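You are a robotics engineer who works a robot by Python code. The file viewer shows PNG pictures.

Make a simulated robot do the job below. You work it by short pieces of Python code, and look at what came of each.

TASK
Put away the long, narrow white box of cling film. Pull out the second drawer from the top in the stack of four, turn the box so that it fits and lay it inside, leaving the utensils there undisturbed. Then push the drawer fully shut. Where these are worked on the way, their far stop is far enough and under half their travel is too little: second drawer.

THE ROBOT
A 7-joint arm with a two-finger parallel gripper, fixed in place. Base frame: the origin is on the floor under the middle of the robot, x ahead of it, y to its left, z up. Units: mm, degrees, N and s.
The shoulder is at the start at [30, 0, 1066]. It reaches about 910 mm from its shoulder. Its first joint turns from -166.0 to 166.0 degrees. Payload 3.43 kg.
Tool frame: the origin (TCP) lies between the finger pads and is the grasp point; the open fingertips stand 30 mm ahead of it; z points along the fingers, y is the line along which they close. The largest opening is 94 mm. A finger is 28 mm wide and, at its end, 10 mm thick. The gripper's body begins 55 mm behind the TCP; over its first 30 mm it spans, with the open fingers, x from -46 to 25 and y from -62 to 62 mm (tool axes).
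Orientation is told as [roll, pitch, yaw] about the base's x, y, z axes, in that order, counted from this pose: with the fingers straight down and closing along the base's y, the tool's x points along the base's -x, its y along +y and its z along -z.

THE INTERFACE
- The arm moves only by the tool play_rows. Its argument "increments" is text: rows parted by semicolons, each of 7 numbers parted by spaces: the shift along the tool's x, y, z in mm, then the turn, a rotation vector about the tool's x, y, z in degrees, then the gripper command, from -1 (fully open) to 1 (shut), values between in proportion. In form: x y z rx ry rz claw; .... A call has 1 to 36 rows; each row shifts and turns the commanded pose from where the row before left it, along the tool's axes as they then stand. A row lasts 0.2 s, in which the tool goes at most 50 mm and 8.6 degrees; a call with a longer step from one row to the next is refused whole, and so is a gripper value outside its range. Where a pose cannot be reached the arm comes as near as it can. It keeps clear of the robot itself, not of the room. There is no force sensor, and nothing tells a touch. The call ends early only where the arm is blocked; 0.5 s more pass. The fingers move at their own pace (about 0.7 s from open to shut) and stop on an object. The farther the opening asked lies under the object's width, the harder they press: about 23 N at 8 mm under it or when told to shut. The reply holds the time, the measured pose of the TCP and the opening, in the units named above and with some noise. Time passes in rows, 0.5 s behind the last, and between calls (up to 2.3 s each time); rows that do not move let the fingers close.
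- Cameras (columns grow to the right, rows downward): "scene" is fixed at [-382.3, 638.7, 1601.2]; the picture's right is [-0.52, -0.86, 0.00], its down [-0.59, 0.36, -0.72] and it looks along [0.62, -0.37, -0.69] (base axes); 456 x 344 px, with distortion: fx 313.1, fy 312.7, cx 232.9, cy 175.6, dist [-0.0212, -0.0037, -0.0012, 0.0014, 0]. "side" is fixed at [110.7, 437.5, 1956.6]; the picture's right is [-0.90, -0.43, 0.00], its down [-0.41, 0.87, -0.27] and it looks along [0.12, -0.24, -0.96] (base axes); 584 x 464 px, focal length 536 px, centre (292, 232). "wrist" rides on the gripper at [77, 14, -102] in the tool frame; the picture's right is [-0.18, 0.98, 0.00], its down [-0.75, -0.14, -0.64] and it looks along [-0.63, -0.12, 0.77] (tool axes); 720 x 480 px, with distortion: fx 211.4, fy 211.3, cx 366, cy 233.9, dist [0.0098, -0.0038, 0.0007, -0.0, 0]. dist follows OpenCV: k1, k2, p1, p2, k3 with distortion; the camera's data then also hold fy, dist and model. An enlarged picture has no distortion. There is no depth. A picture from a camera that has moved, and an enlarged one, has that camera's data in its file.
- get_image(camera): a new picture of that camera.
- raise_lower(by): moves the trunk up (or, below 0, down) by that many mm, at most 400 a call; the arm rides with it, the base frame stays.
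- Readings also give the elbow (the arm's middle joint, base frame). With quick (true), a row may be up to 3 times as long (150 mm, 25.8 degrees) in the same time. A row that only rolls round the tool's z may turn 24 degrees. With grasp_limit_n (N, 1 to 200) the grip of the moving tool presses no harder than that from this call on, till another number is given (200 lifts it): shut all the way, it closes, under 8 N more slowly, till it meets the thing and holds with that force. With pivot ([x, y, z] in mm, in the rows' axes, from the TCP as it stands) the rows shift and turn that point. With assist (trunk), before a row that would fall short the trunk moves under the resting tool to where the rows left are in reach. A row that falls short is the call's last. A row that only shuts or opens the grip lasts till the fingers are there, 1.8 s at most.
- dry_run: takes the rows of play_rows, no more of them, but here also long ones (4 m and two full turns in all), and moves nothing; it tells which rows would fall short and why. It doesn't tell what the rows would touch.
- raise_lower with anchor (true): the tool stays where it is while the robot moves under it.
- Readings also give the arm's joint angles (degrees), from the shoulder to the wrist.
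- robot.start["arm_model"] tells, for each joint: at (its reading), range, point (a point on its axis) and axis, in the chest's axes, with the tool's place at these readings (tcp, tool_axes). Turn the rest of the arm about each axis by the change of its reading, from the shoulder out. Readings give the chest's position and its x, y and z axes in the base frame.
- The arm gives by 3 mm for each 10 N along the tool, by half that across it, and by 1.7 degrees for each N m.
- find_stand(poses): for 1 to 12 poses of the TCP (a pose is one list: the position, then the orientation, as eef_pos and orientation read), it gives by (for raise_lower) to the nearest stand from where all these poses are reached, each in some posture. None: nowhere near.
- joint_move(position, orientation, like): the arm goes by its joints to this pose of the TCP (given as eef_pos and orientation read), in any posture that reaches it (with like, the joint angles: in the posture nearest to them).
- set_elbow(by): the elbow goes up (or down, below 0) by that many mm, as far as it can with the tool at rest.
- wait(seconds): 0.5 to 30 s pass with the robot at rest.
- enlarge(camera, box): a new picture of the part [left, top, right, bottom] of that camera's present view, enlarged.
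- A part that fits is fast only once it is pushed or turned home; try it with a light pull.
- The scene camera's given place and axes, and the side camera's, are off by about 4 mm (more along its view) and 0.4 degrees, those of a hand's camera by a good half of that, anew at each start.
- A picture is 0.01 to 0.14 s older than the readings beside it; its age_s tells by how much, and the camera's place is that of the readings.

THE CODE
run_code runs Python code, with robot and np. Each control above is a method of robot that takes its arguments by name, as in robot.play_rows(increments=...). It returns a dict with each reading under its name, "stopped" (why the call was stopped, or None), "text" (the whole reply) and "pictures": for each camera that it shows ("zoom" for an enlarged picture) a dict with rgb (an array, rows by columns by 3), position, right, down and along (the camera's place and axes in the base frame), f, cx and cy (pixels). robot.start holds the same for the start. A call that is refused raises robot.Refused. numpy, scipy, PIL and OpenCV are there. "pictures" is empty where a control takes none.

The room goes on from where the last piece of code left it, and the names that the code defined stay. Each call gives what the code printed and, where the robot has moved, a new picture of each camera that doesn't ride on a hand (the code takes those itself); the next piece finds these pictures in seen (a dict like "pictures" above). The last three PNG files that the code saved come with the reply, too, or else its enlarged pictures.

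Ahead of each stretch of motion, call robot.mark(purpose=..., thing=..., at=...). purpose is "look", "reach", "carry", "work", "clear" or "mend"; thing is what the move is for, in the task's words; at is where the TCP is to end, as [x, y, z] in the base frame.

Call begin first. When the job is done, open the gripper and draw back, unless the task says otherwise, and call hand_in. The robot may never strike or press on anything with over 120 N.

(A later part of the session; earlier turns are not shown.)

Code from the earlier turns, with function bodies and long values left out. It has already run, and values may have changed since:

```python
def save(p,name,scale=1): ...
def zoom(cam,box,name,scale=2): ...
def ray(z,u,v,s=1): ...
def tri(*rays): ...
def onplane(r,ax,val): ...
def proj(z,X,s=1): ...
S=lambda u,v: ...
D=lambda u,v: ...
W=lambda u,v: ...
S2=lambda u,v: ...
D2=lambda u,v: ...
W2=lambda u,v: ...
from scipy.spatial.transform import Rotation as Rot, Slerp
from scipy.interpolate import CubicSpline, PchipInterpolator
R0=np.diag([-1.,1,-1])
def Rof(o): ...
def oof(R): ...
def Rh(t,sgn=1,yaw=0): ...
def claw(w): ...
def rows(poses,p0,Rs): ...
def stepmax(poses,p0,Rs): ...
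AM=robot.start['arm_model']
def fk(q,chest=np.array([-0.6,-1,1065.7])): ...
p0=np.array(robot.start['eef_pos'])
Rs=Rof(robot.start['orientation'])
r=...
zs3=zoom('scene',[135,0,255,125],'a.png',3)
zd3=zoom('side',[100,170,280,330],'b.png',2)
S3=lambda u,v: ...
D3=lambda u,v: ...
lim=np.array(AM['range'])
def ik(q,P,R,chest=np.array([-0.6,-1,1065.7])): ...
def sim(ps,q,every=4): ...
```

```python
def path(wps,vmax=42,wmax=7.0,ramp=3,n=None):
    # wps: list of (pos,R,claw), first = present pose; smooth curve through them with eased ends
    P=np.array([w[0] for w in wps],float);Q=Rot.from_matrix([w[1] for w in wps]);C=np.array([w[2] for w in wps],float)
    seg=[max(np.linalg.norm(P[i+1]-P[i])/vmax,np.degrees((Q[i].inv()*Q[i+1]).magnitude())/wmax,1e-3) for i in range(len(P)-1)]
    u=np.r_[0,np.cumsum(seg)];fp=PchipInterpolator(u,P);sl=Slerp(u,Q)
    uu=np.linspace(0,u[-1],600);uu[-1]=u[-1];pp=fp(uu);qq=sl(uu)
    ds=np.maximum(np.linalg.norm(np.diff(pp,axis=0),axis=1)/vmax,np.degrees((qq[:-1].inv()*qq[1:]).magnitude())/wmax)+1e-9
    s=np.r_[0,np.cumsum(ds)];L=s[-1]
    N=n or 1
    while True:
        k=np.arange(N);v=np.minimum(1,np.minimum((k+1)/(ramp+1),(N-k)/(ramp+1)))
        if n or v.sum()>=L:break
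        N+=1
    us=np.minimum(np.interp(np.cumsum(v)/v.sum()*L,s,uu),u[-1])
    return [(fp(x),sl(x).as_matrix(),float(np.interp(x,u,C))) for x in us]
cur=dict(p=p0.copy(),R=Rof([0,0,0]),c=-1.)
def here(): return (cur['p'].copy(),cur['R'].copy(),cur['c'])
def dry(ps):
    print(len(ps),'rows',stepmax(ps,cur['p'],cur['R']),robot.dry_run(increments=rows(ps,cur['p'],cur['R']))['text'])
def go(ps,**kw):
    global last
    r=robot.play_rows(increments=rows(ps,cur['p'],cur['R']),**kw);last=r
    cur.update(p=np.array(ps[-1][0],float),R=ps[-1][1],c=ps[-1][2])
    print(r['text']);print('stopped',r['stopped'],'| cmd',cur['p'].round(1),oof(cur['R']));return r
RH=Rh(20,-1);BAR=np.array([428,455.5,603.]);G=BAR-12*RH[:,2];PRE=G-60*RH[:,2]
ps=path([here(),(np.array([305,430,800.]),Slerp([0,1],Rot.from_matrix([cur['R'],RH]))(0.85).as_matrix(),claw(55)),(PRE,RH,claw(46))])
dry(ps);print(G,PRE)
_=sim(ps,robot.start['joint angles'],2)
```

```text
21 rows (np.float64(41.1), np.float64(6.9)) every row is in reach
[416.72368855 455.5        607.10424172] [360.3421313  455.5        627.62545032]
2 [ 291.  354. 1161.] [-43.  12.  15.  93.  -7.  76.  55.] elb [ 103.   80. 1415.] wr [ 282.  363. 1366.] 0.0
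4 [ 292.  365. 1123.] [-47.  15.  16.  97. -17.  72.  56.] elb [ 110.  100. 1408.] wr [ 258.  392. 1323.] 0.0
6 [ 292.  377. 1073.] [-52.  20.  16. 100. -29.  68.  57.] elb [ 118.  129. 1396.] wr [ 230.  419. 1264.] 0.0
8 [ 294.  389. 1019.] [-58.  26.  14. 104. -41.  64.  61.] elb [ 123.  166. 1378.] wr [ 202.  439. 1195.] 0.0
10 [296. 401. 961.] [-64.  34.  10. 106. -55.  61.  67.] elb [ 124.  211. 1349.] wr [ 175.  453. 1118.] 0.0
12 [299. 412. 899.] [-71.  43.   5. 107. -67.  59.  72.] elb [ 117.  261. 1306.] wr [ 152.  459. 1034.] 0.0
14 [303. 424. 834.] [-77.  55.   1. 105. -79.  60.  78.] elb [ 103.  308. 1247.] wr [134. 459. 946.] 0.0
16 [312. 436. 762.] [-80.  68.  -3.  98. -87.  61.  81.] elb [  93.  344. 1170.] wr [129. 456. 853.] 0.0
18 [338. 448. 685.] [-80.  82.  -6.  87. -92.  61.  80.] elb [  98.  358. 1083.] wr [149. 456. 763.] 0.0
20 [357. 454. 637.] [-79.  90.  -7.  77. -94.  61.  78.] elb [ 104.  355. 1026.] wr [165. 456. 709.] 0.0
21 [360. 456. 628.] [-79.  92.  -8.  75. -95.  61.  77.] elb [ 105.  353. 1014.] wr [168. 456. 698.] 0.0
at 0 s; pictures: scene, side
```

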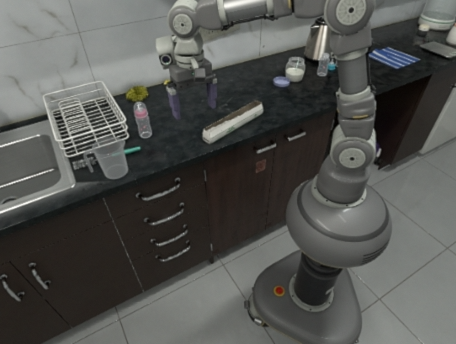

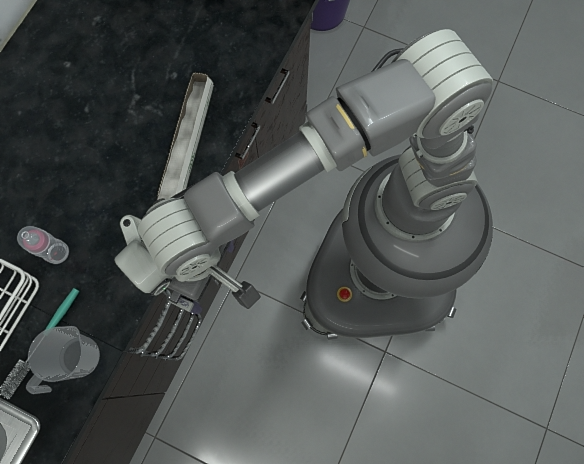

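```python
robot.mark(purpose='reach',thing='second drawer from the top (its handle)',at=G.round().tolist())
r=go(ps)
w1=robot.get_image(camera='wrist')['pictures']['wrist'];save(w1,'w.png',2)
print(np.round(proj(w1,BAR,2)),np.round(proj(w1,[468,534.6,603],2)),np.round(proj(w1,[469,379,602.6],2)))
```

```text
clock: 5.0
eef_pos: [361.3, 456.3, 628.3]
orientation: [-69.9, 0.0, 90.2]
grip_width: 46.0
joint angles: [-77.7, 91.9, -6.1, 75.0, -96.1, 61.8, 76.8]
elbow: [110.1, 351.4, 1015.7]
joints allow a turn about the tool's z of: [120.0, -240.0]
trunk travel left (down, up): [-75.0, 515.0]
chest position: [-0.6, -0.8, 1065.7]
chest axes: [[1.0, 0.0, -0.0001], [0.0, 1.0, -0.0003], [0.0001, 0.0003, 1.0]]
stopped None | cmd [360.3 455.5 627.6] [-70.   0.  90.]
[735. 347.] [736. 444.] [665. 129.]
at 5 s; pictures: scene, side, w.png
```

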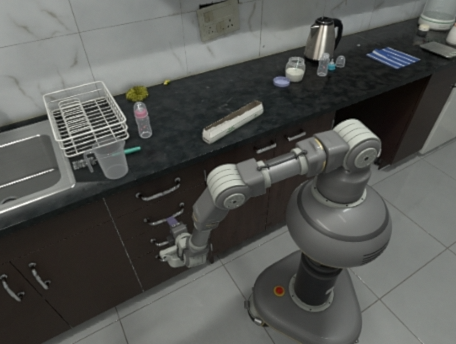

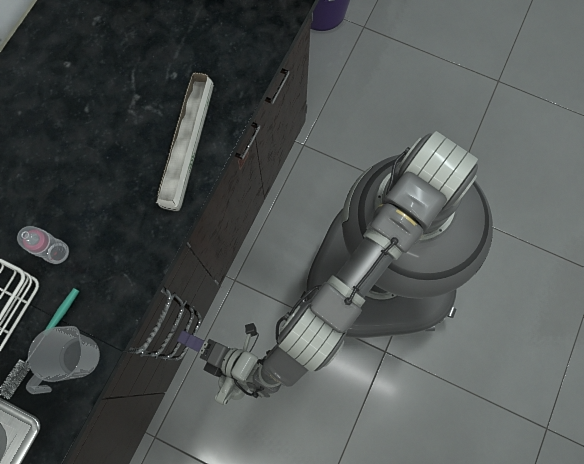

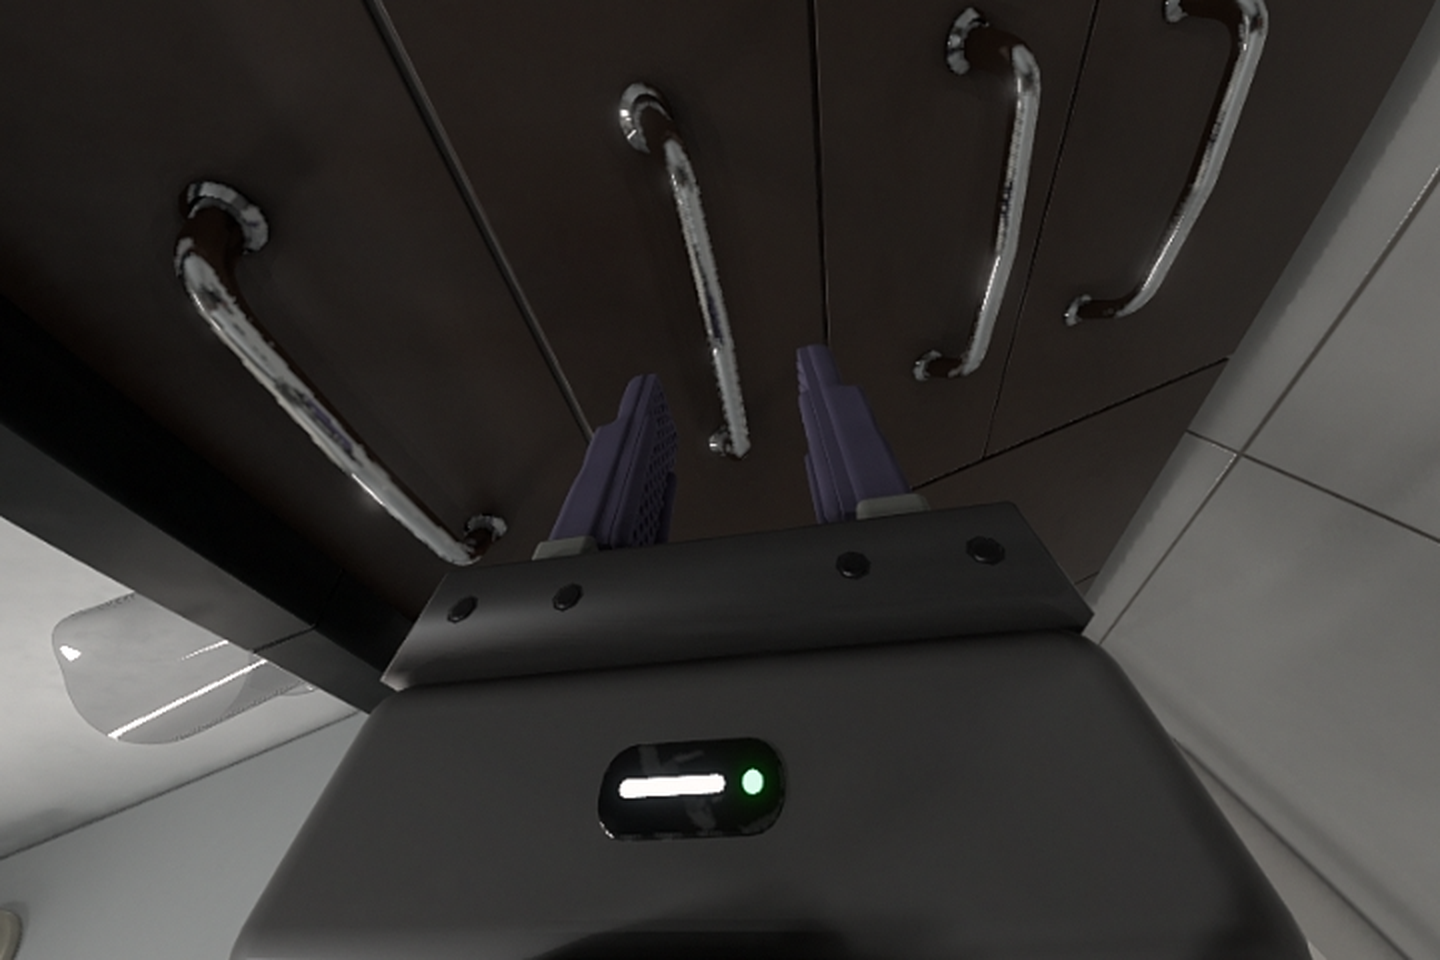

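```python
W1=lambda u,v:ray(w1,u,v,2)
print('h2 R foot',tri(W1(644,118),W(369,620)),tri(W1(644,118),W(369,620),S(858,360)))
print('h2 L foot',tri(W1(722,441),W(905,519)),tri(W1(722,441),W(905,519),S(492,517)))
print('h1 R foot',tri(W1(224,220),W(409,838)))
print('h3 R foot',tri(W1(970,42),W(341,464)))
print('h3 L foot',tri(W1(928,366),W(799,373)))
print('mid',tri(W1(722,342),W(622,424)),tri(W1(722,342),W(622,424),D(660,472)),tri(W1(722,342),S(722,505)))
zw3=zoom('wrist',[290,30,430,240],'c.png',2)
zd4=zoom('side',[140,280,240,380],'b.png',2)
```

```text
h2 R foot (array([466.4, 376.9, 610.3]), [2.1, 2.1]) (array([465.7, 377.9, 609.2]), [3.3, 1.5, 2.8])
h2 L foot (array([467.3, 531.9, 610.8]), [2.8, 2.8]) (array([466.6, 532.8, 609.2]), [4.3, 1.8, 3.1])
h1 R foot (array([467.5, 377.1, 754.6]), [1.8, 1.8])
h3 R foot (array([466. , 377.2, 464.3]), [2.1, 2.1])
h3 L foot (array([467.6, 532.9, 462.5]), [3.0, 3.0])
mid (array([426.3, 453.7, 608.3]), [2.5, 2.5]) (array([428.3, 454. , 607.7]), [2.0, 3.4, 1.9]) (array([426.7, 453.5, 606.9]), [2.6, 2.6])
c.png (482, 720, 3)
b.png (464, 584, 3)
at 5 s; pictures: c.png, b.png
```

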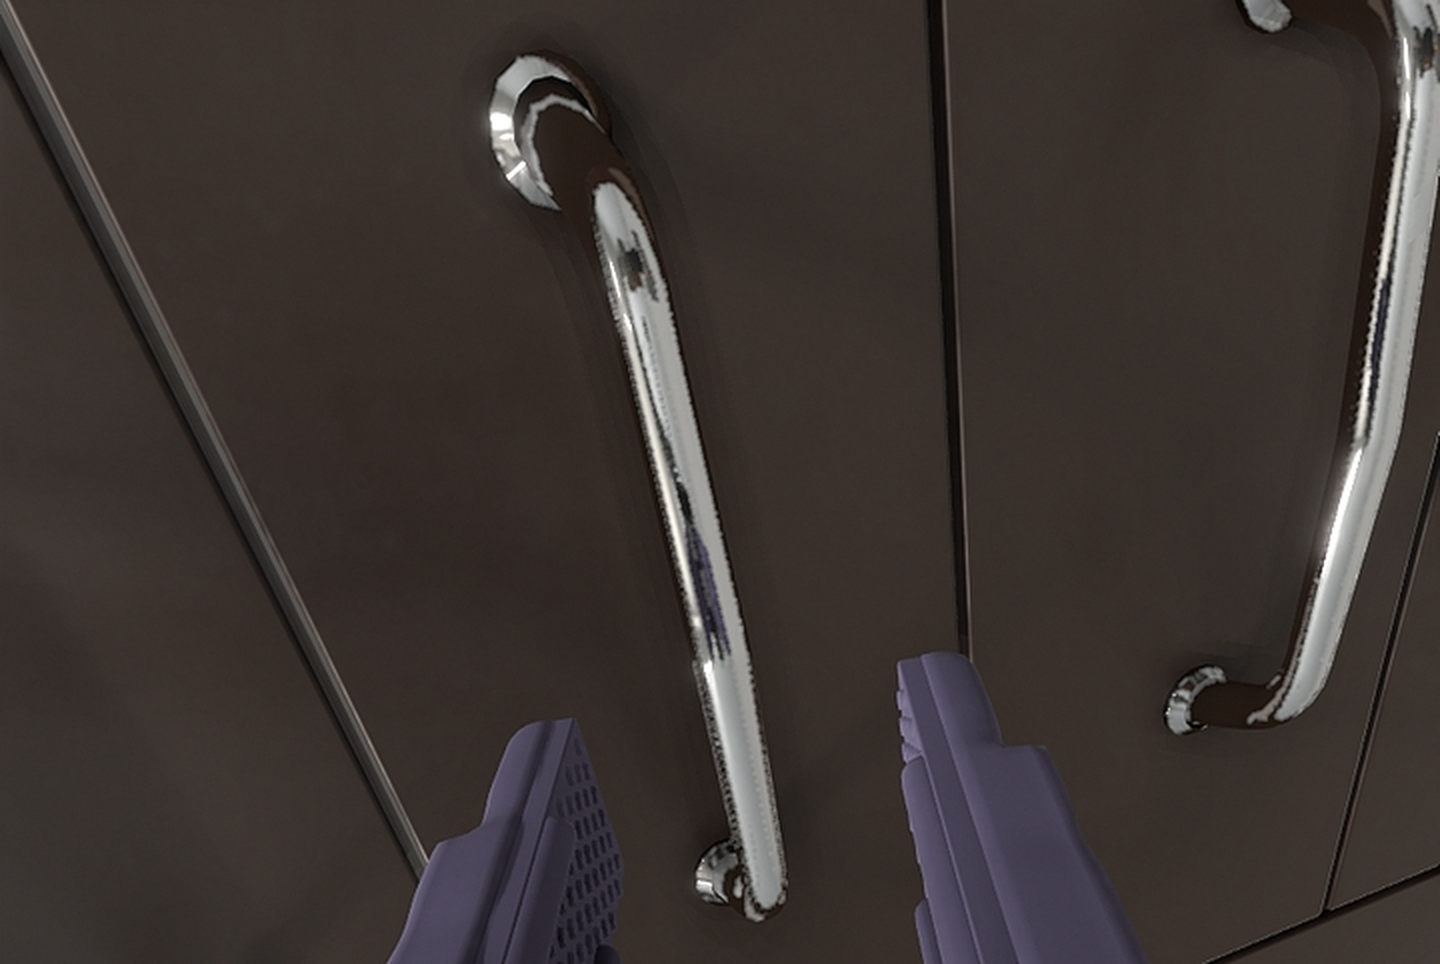

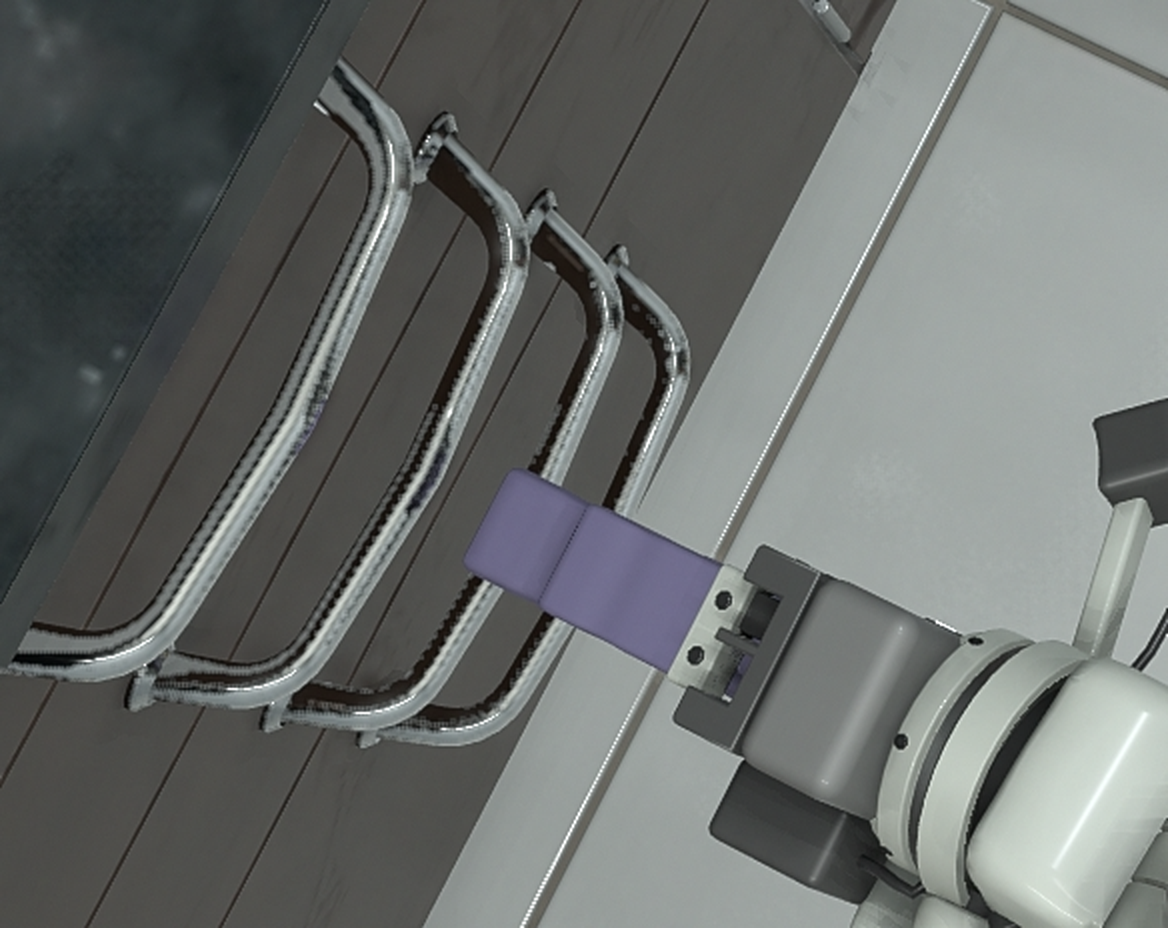

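```python
pm=np.array(last['eef_pos']);Rm=Rof(last['orientation'])
for x in (14,-14):
    for y in (-23,23):
        print((x,y),np.round(proj(zw3,pm+Rm@[x,y,30],2)))
for z in (603,606,608,610): print(z,np.round(proj(zw3,[427,455,z],2)),np.round(proj(zw3,[467,377.5,z],2)),np.round(proj(zw3,[467,533,z],2)))
# fixed side camera check against the upper finger's tip corners
for x in (14,-14): print(np.round(proj(zd4,pm+Rm@[x,-33,30],2)))
print(np.round(proj(zd4,[427,455,606],2)))
```

```text
(14, -23) [581. 719.]
(14, 23) [888. 666.]
(-14, -23) [630. 868.]
(-14, 23) [904. 826.]
603 [754. 656.] [590. 143.] [755. 878.]
606 [739. 661.] [573. 147.] [745. 881.]
608 [729. 664.] [562. 150.] [738. 884.]
610 [719. 667.] [551. 153.] [731. 886.]
[514. 466.]
[463. 566.]
[438. 482.]
at 5 s; pictures: none, as the robot has not moved
```

```python
sd=seen['side']
print([onplane(D(u,v),2,852) for u,v in ((477,152),(196,663),(52,927))],[onplane(D2(u,v),2,852) for u,v in ((1160,3),(772,704))])
BAR=np.array([427,454.5,609.]);G=BAR-10*RH[:,2]
off=np.array(last['eef_pos'])-cur['p'];print(off)
Gc=G-off*0.7
ps=path([here(),(Gc,RH,claw(46))],vmax=22,ramp=2)+[(Gc,RH,1.0)]
robot.mark(purpose='reach',thing='second drawer from the top (its handle)',at=G.round().tolist())
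r=go(ps)
w2=robot.get_image(camera='wrist')['pictures']['wrist'];save(w2,'w.png',2)
```

```text
[array([443.4, 406.4, 852. ]), array([443.6, 530. , 852. ]), array([443.5, 591.1, 852. ])] [array([ 442.4, -211.4,  852. ]), array([443.8, 105.4, 852. ])]
[0.9578687  0.8        0.67454968]
clock: 7.5
eef_pos: [416.1, 454.2, 613.1]
orientation: [-69.9, -0.2, 89.9]
grip_width: 11.6
joint angles: [-72.8, 95.9, -8.8, 67.2, -97.8, 58.0, 74.0]
elbow: [142.4, 341.1, 992.1]
joints allow a turn about the tool's z of: [100.0, -240.0]
trunk travel left (down, up): [-75.0, 515.0]
chest position: [-0.7, -1.0, 1065.7]
chest axes: [[1.0, -0.0001, 0.0], [0.0001, 1.0, -0.0001], [0.0, 0.0001, 1.0]]
stopped None | cmd [416.9 453.9 611.9] [-70.   0.  90.]
at 8 s; pictures: scene, side, w.png
```

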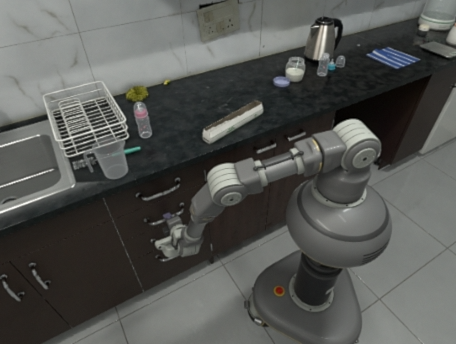

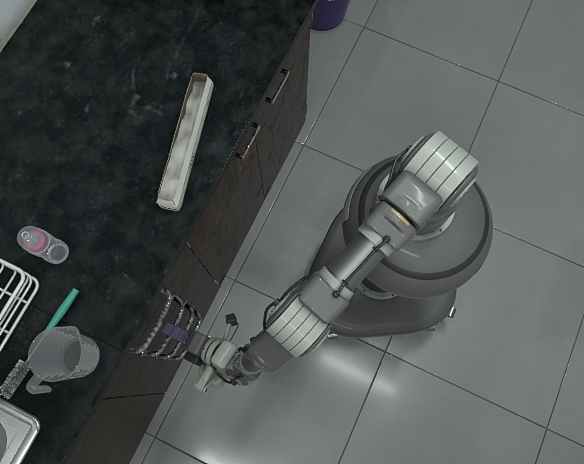

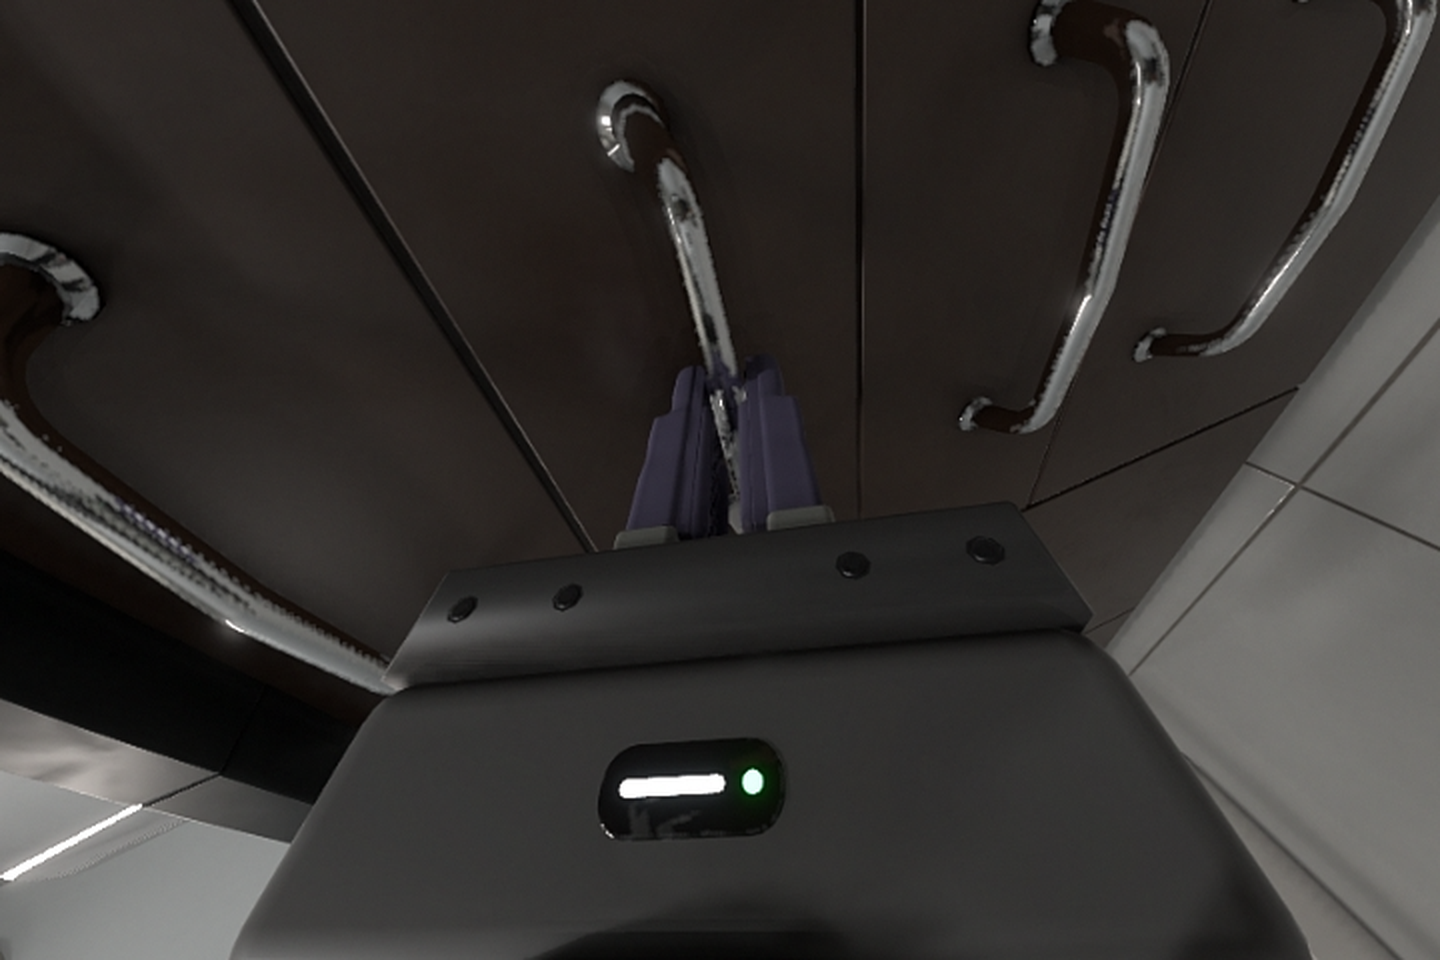

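```python
T=cur['p']+[-250,0,0]
ps=path([here(),(T,RH,1.0)],vmax=22,ramp=4)
dry(ps)
robot.mark(purpose='work',thing='second drawer from the top: pull it out',at=T.round().tolist())
r=go(ps)
w3=robot.get_image(camera='wrist')['pictures']['wrist'];save(w3,'w.png',2)
zd5=zoom('side',[110,240,330,460],'b.png',2)
zs5=zoom('scene',[110,170,250,290],'a.png',3)
```

```text
16 rows (np.float64(20.8), np.float64(0.0)) every row is in reach
clock: 11.2
eef_pos: [168.8, 454.8, 614.3]
orientation: [-70.3, -0.2, 89.8]
grip_width: 11.6
joint angles: [-92.4, 92.9, 5.7, 77.0, -85.4, 76.6, 80.2]
elbow: [11.8, 363.0, 1006.4]
joints allow a turn about the tool's z of: [90.0, -250.0]
trunk travel left (down, up): [-75.0, 515.0]
chest position: [-0.6, -0.5, 1060.6]
chest axes: [[1.0, -0.0001, -0.0002], [0.0001, 1.0, 0.0001], [0.0002, -0.0001, 1.0]]
stopped None | cmd [166.9 453.9 611.9] [-70.   0.  90.]
b.png (464, 584, 3)
a.png (347, 456, 3)
at 11 s; pictures: scene, side, w.png, b.png, a.png
```

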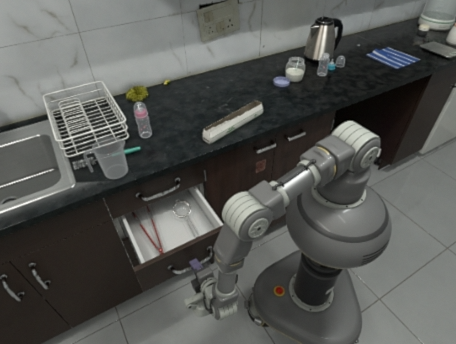

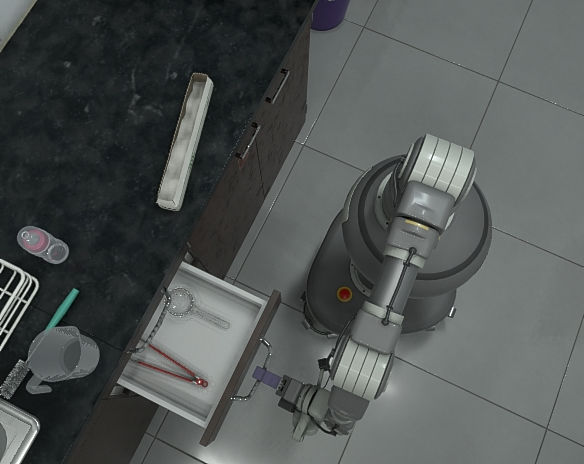

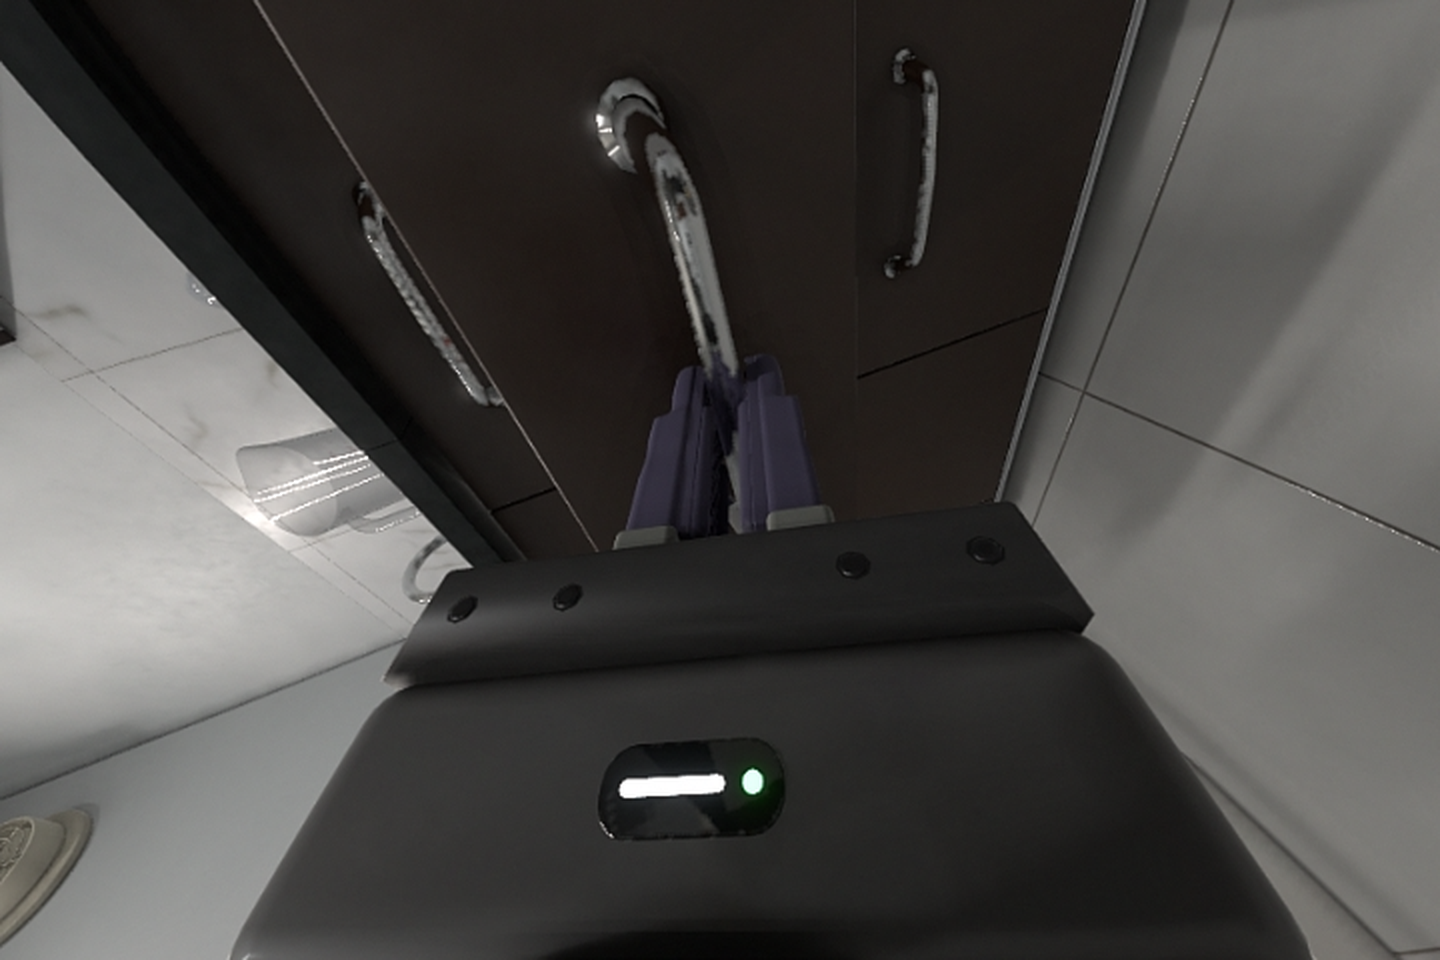

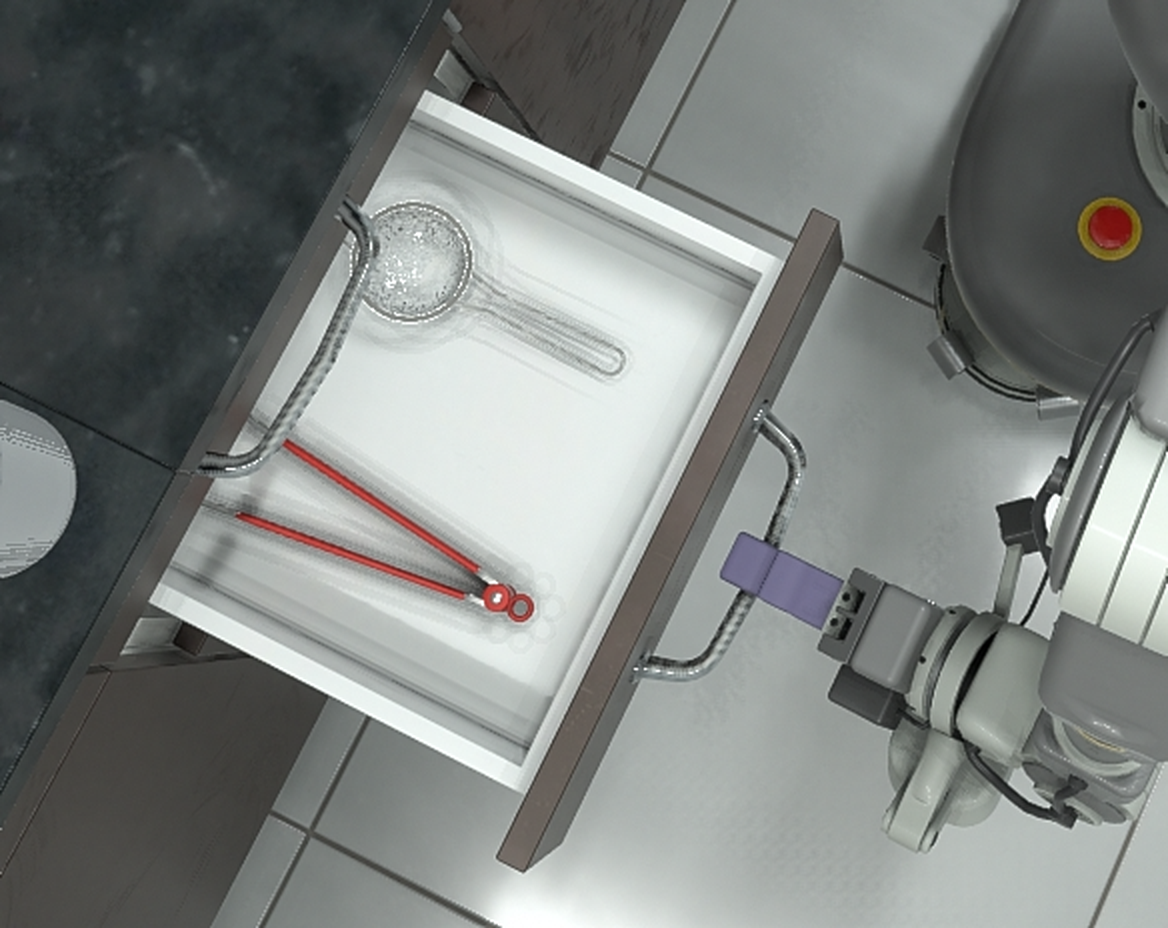

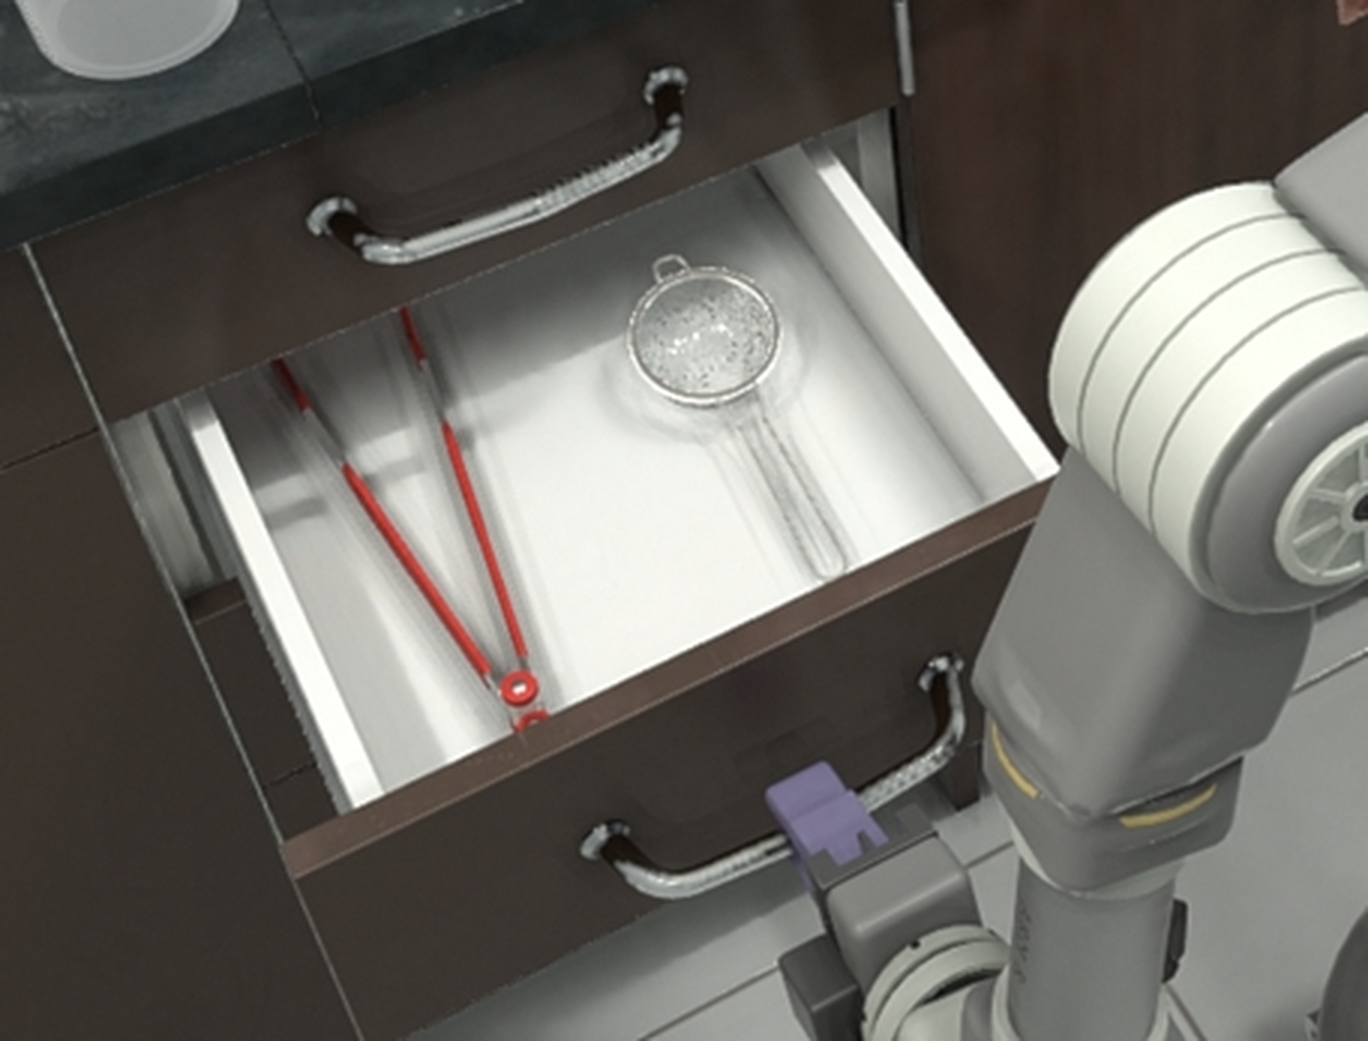

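```python
S5=lambda u,v:ray(zs5,u,v,3);D5=lambda u,v:ray(zd5,u,v,2)
print('tong pivot',tri(S5(518,687),D5(497,597)))
print('tong red end a',tri(S5(447,424),D5(287,442)),'b',tri(S5(346,465),D5(238,516)))
print('strainer centre',tri(S5(704,335),D5(411,262)),'handle end',tri(S5(835,577),D5(625,364)))
print('front top corner outer +y',tri(S5(297,878),D5(524,871)),'inner',tri(S5(281,847),D5(497,858)))
print('front top -y',onplane(D5(813,209),2,680),onplane(D5(838,221),2,680))
for z in (640,650,660):
    print(z,'side -y',onplane(D5(427,91),2,z),onplane(D5(417,110),2,z),onplane(D5(765,275),2,z),'| scene',onplane(S5(803,145),2,z),onplane(S5(1035,478),2,z))
    print(z,'side +y',onplane(D5(160,585),2,z),onplane(D5(150,603),2,z),onplane(D5(520,770),2,z),'| scene',onplane(S5(218,425),2,z),onplane(S5(382,793),2,z))
for z in (545,555,565):
    print(z,'floor -y',onplane(D5(410,130),2,z),onplane(D5(752,290),2,z),'| scene',onplane(S5(755,168),2,z),onplane(S5(980,497),2,z))
sc=seen['scene']
print('wall',onplane(ray(sc,120,93),2,852),onplane(ray(sc,280,53),2,852),onplane(ray(seen['side'],0,55),2,852))
zs6=zoom('scene',[115,195,165,260],'a.png',3)
zd6=zoom('side',[100,360,170,420],'b.png',2)
```

```text
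tong pivot (array([317.6, 535. , 588.8]), [0.8, 0.8])
tong red end a (array([472.2, 510.1, 587.9]), [0.6, 0.6]) b (array([478.3, 559.6, 582.5]), [0.1, 0.1])
strainer centre (array([455.8, 384.2, 592.7]), [0.3, 0.3]) handle end (array([316.2, 383.3, 561.2]), [1.9, 1.9])
front top corner outer +y (array([226.1, 646.6, 669.6]), [0.2, 0.2]) inner (array([242.2, 647.4, 668.9]), [0.5, 0.5])
front top -y [241.3 262.6 680. ] [225.5 262.7 680. ]
640 side -y [484.2 292.  640. ] [484.  304.7 640. ] [253.7 304.  640. ] | scene [504.  303.3 640. ] [265.5 305.  640. ]
640 side +y [483.8 606.2 640. ] [483.9 617.  640. ] [255.  606.2 640. ] | scene [481.1 605.9 640. ] [264.2 605.9 640. ]
650 side -y [481.3 293.1 650. ] [481.2 305.8 650. ] [252.6 305.  650. ] | scene [494.8 306.7 650. ] [258.8 308.5 650. ]
650 side +y [480.9 604.9 650. ] [481.  615.7 650. ] [253.9 604.9 650. ] | scene [472.2 606.3 650. ] [257.5 606.2 650. ]
660 side -y [478.5 294.2 660. ] [478.3 306.8 660. ] [251.6 306.  660. ] | scene [485.5 310.2 660. ] [252. 312. 660.]
660 side +y [478.1 603.6 660. ] [478.2 614.3 660. ] [252.8 603.7 660. ] | scene [463.2 606.6 660. ] [250.7 606.6 660. ]
545 floor -y [508.7 308.5 545. ] [267.2 306.2 545. ] | scene [589.3 300.  545. ] [333.3 300.4 545. ]
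555 floor -y [505.9 309.4 555. ] [266.1 307.1 555. ] | scene [580.1 303.2 555. ] [326.6 303.6 555. ]
565 floor -y [503.1 310.3 565. ] [265.  308.1 565. ] | scene [570.9 306.4 565. ] [319.8 306.8 565. ]
wall [1056.7  405.2  852. ] [1034.7 -536.2  852. ] [1051.9   62.1  852. ]
a.png (347, 456, 3)
b.png (464, 584, 3)
at 11 s; pictures: a.png, b.png
```

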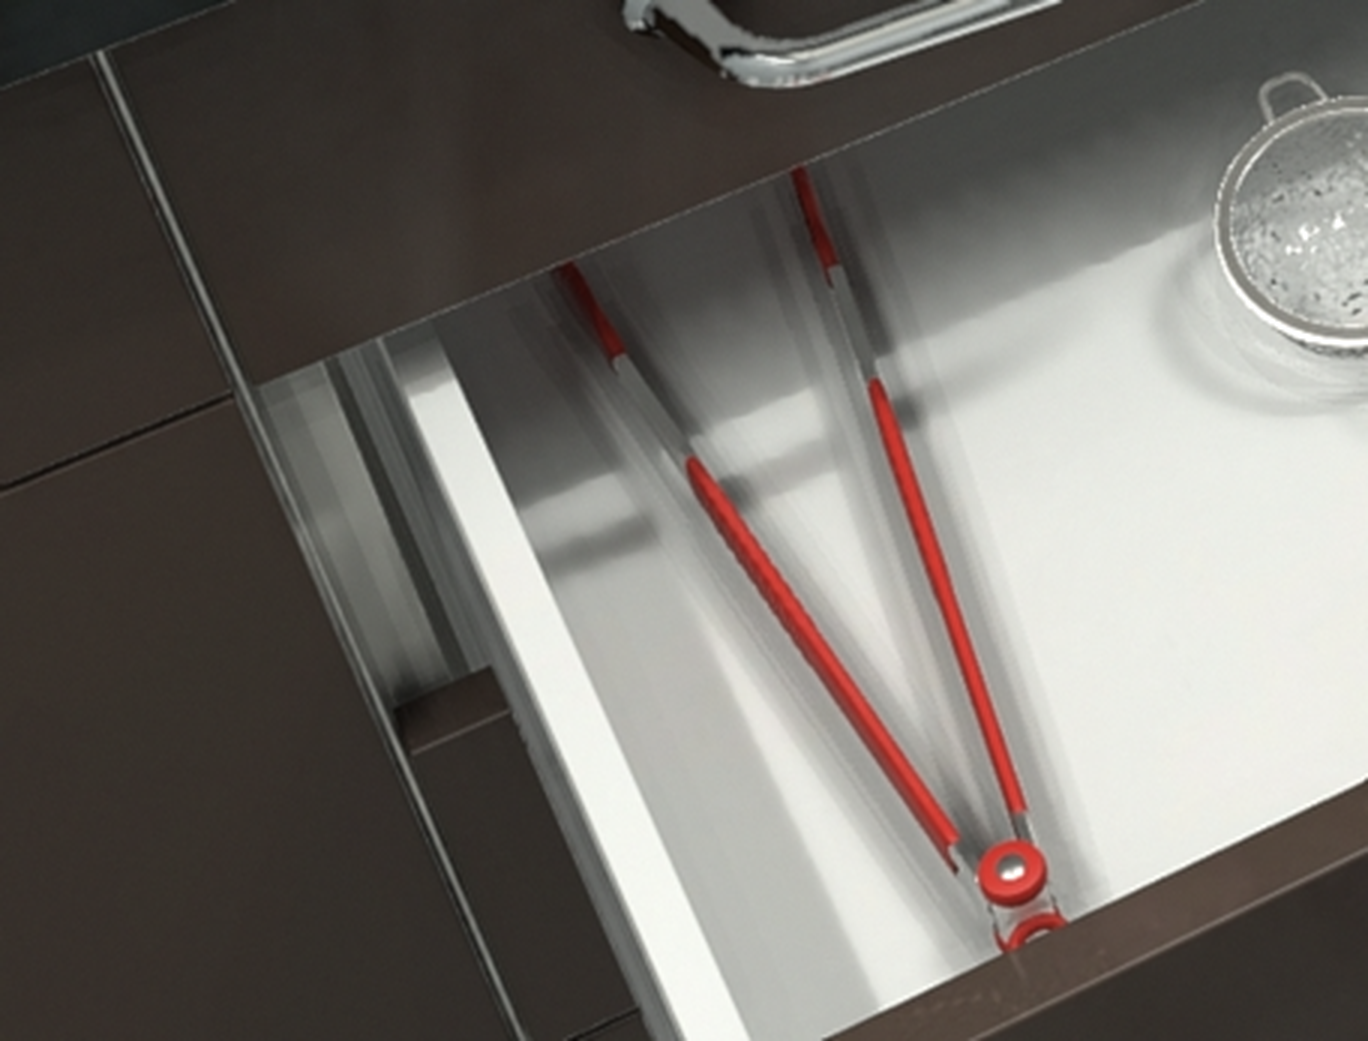

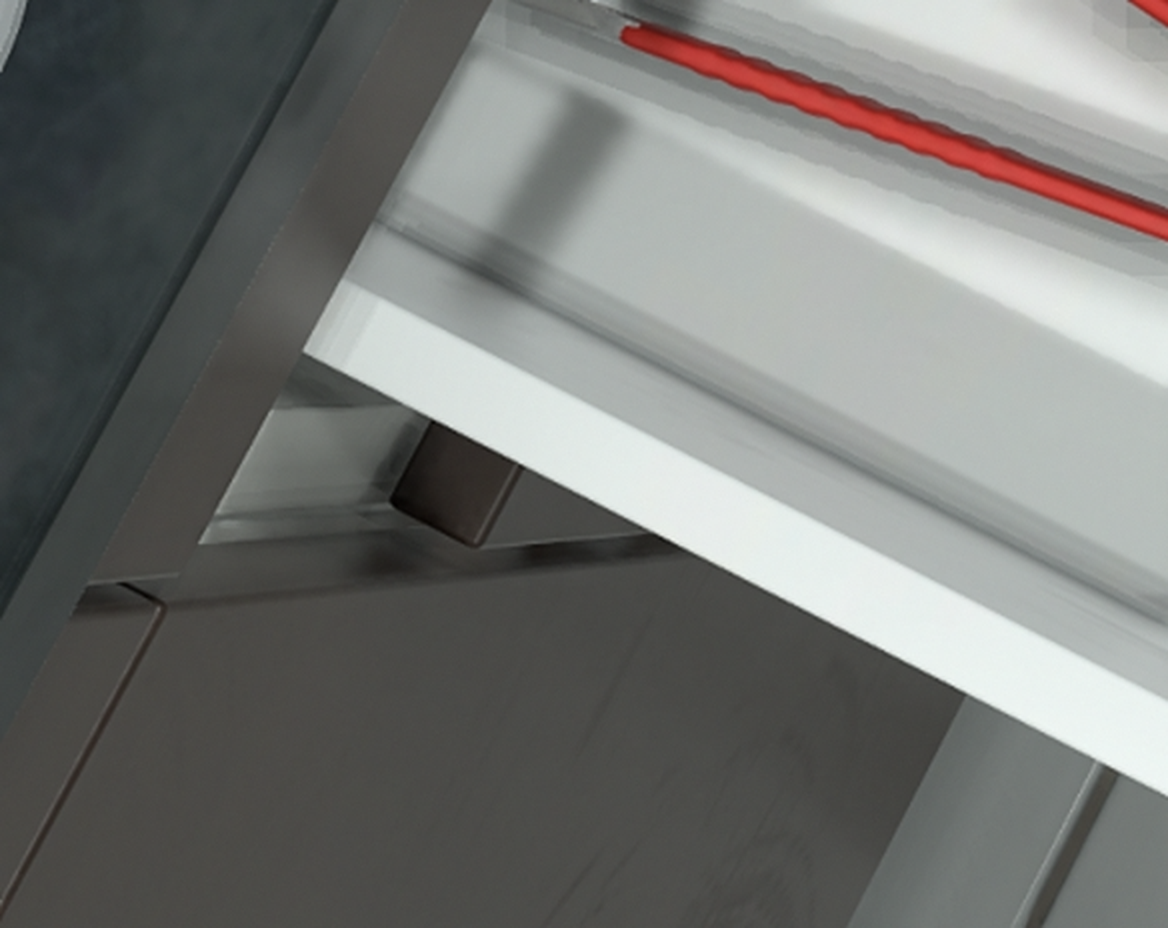

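```python
T=cur['p']+[-90,0,0]
ps=path([here(),(T,RH,1.0)],vmax=16,ramp=2)
dry(ps)
robot.mark(purpose='work',thing='second drawer from the top: pull it out',at=T.round().tolist())
r=go(ps)
w4=robot.get_image(camera='wrist')['pictures']['wrist'];save(w4,'w.png',2)
zd5=zoom('side',[110,240,330,460],'b.png',2)
zs5=zoom('scene',[110,170,250,310],'a.png',3)
```

```text
8 rows (np.float64(15.0), np.float64(0.0)) every row is in reach
clock: 13.3
eef_pos: [77.4, 455.1, 613.5]
orientation: [-70.2, -0.2, 89.7]
grip_width: 11.6
joint angles: [-100.0, 94.4, 10.7, 72.4, -79.2, 82.9, 78.9]
elbow: [-38.0, 351.4, 998.4]
joints allow a turn about the tool's z of: [90.0, -250.0]
trunk travel left (down, up): [-75.0, 515.0]
chest position: [-0.7, -0.3, 1060.5]
chest axes: [[1.0, 0.0, -0.0002], [0.0, 1.0, -0.0001], [0.0002, 0.0001, 1.0]]
stopped None | cmd [ 76.9 453.9 611.9] [-70.   0.  90.]
b.png (464, 584, 3)
a.png (347, 456, 3)
at 13 s; pictures: scene, side, w.png, b.png, a.png
```

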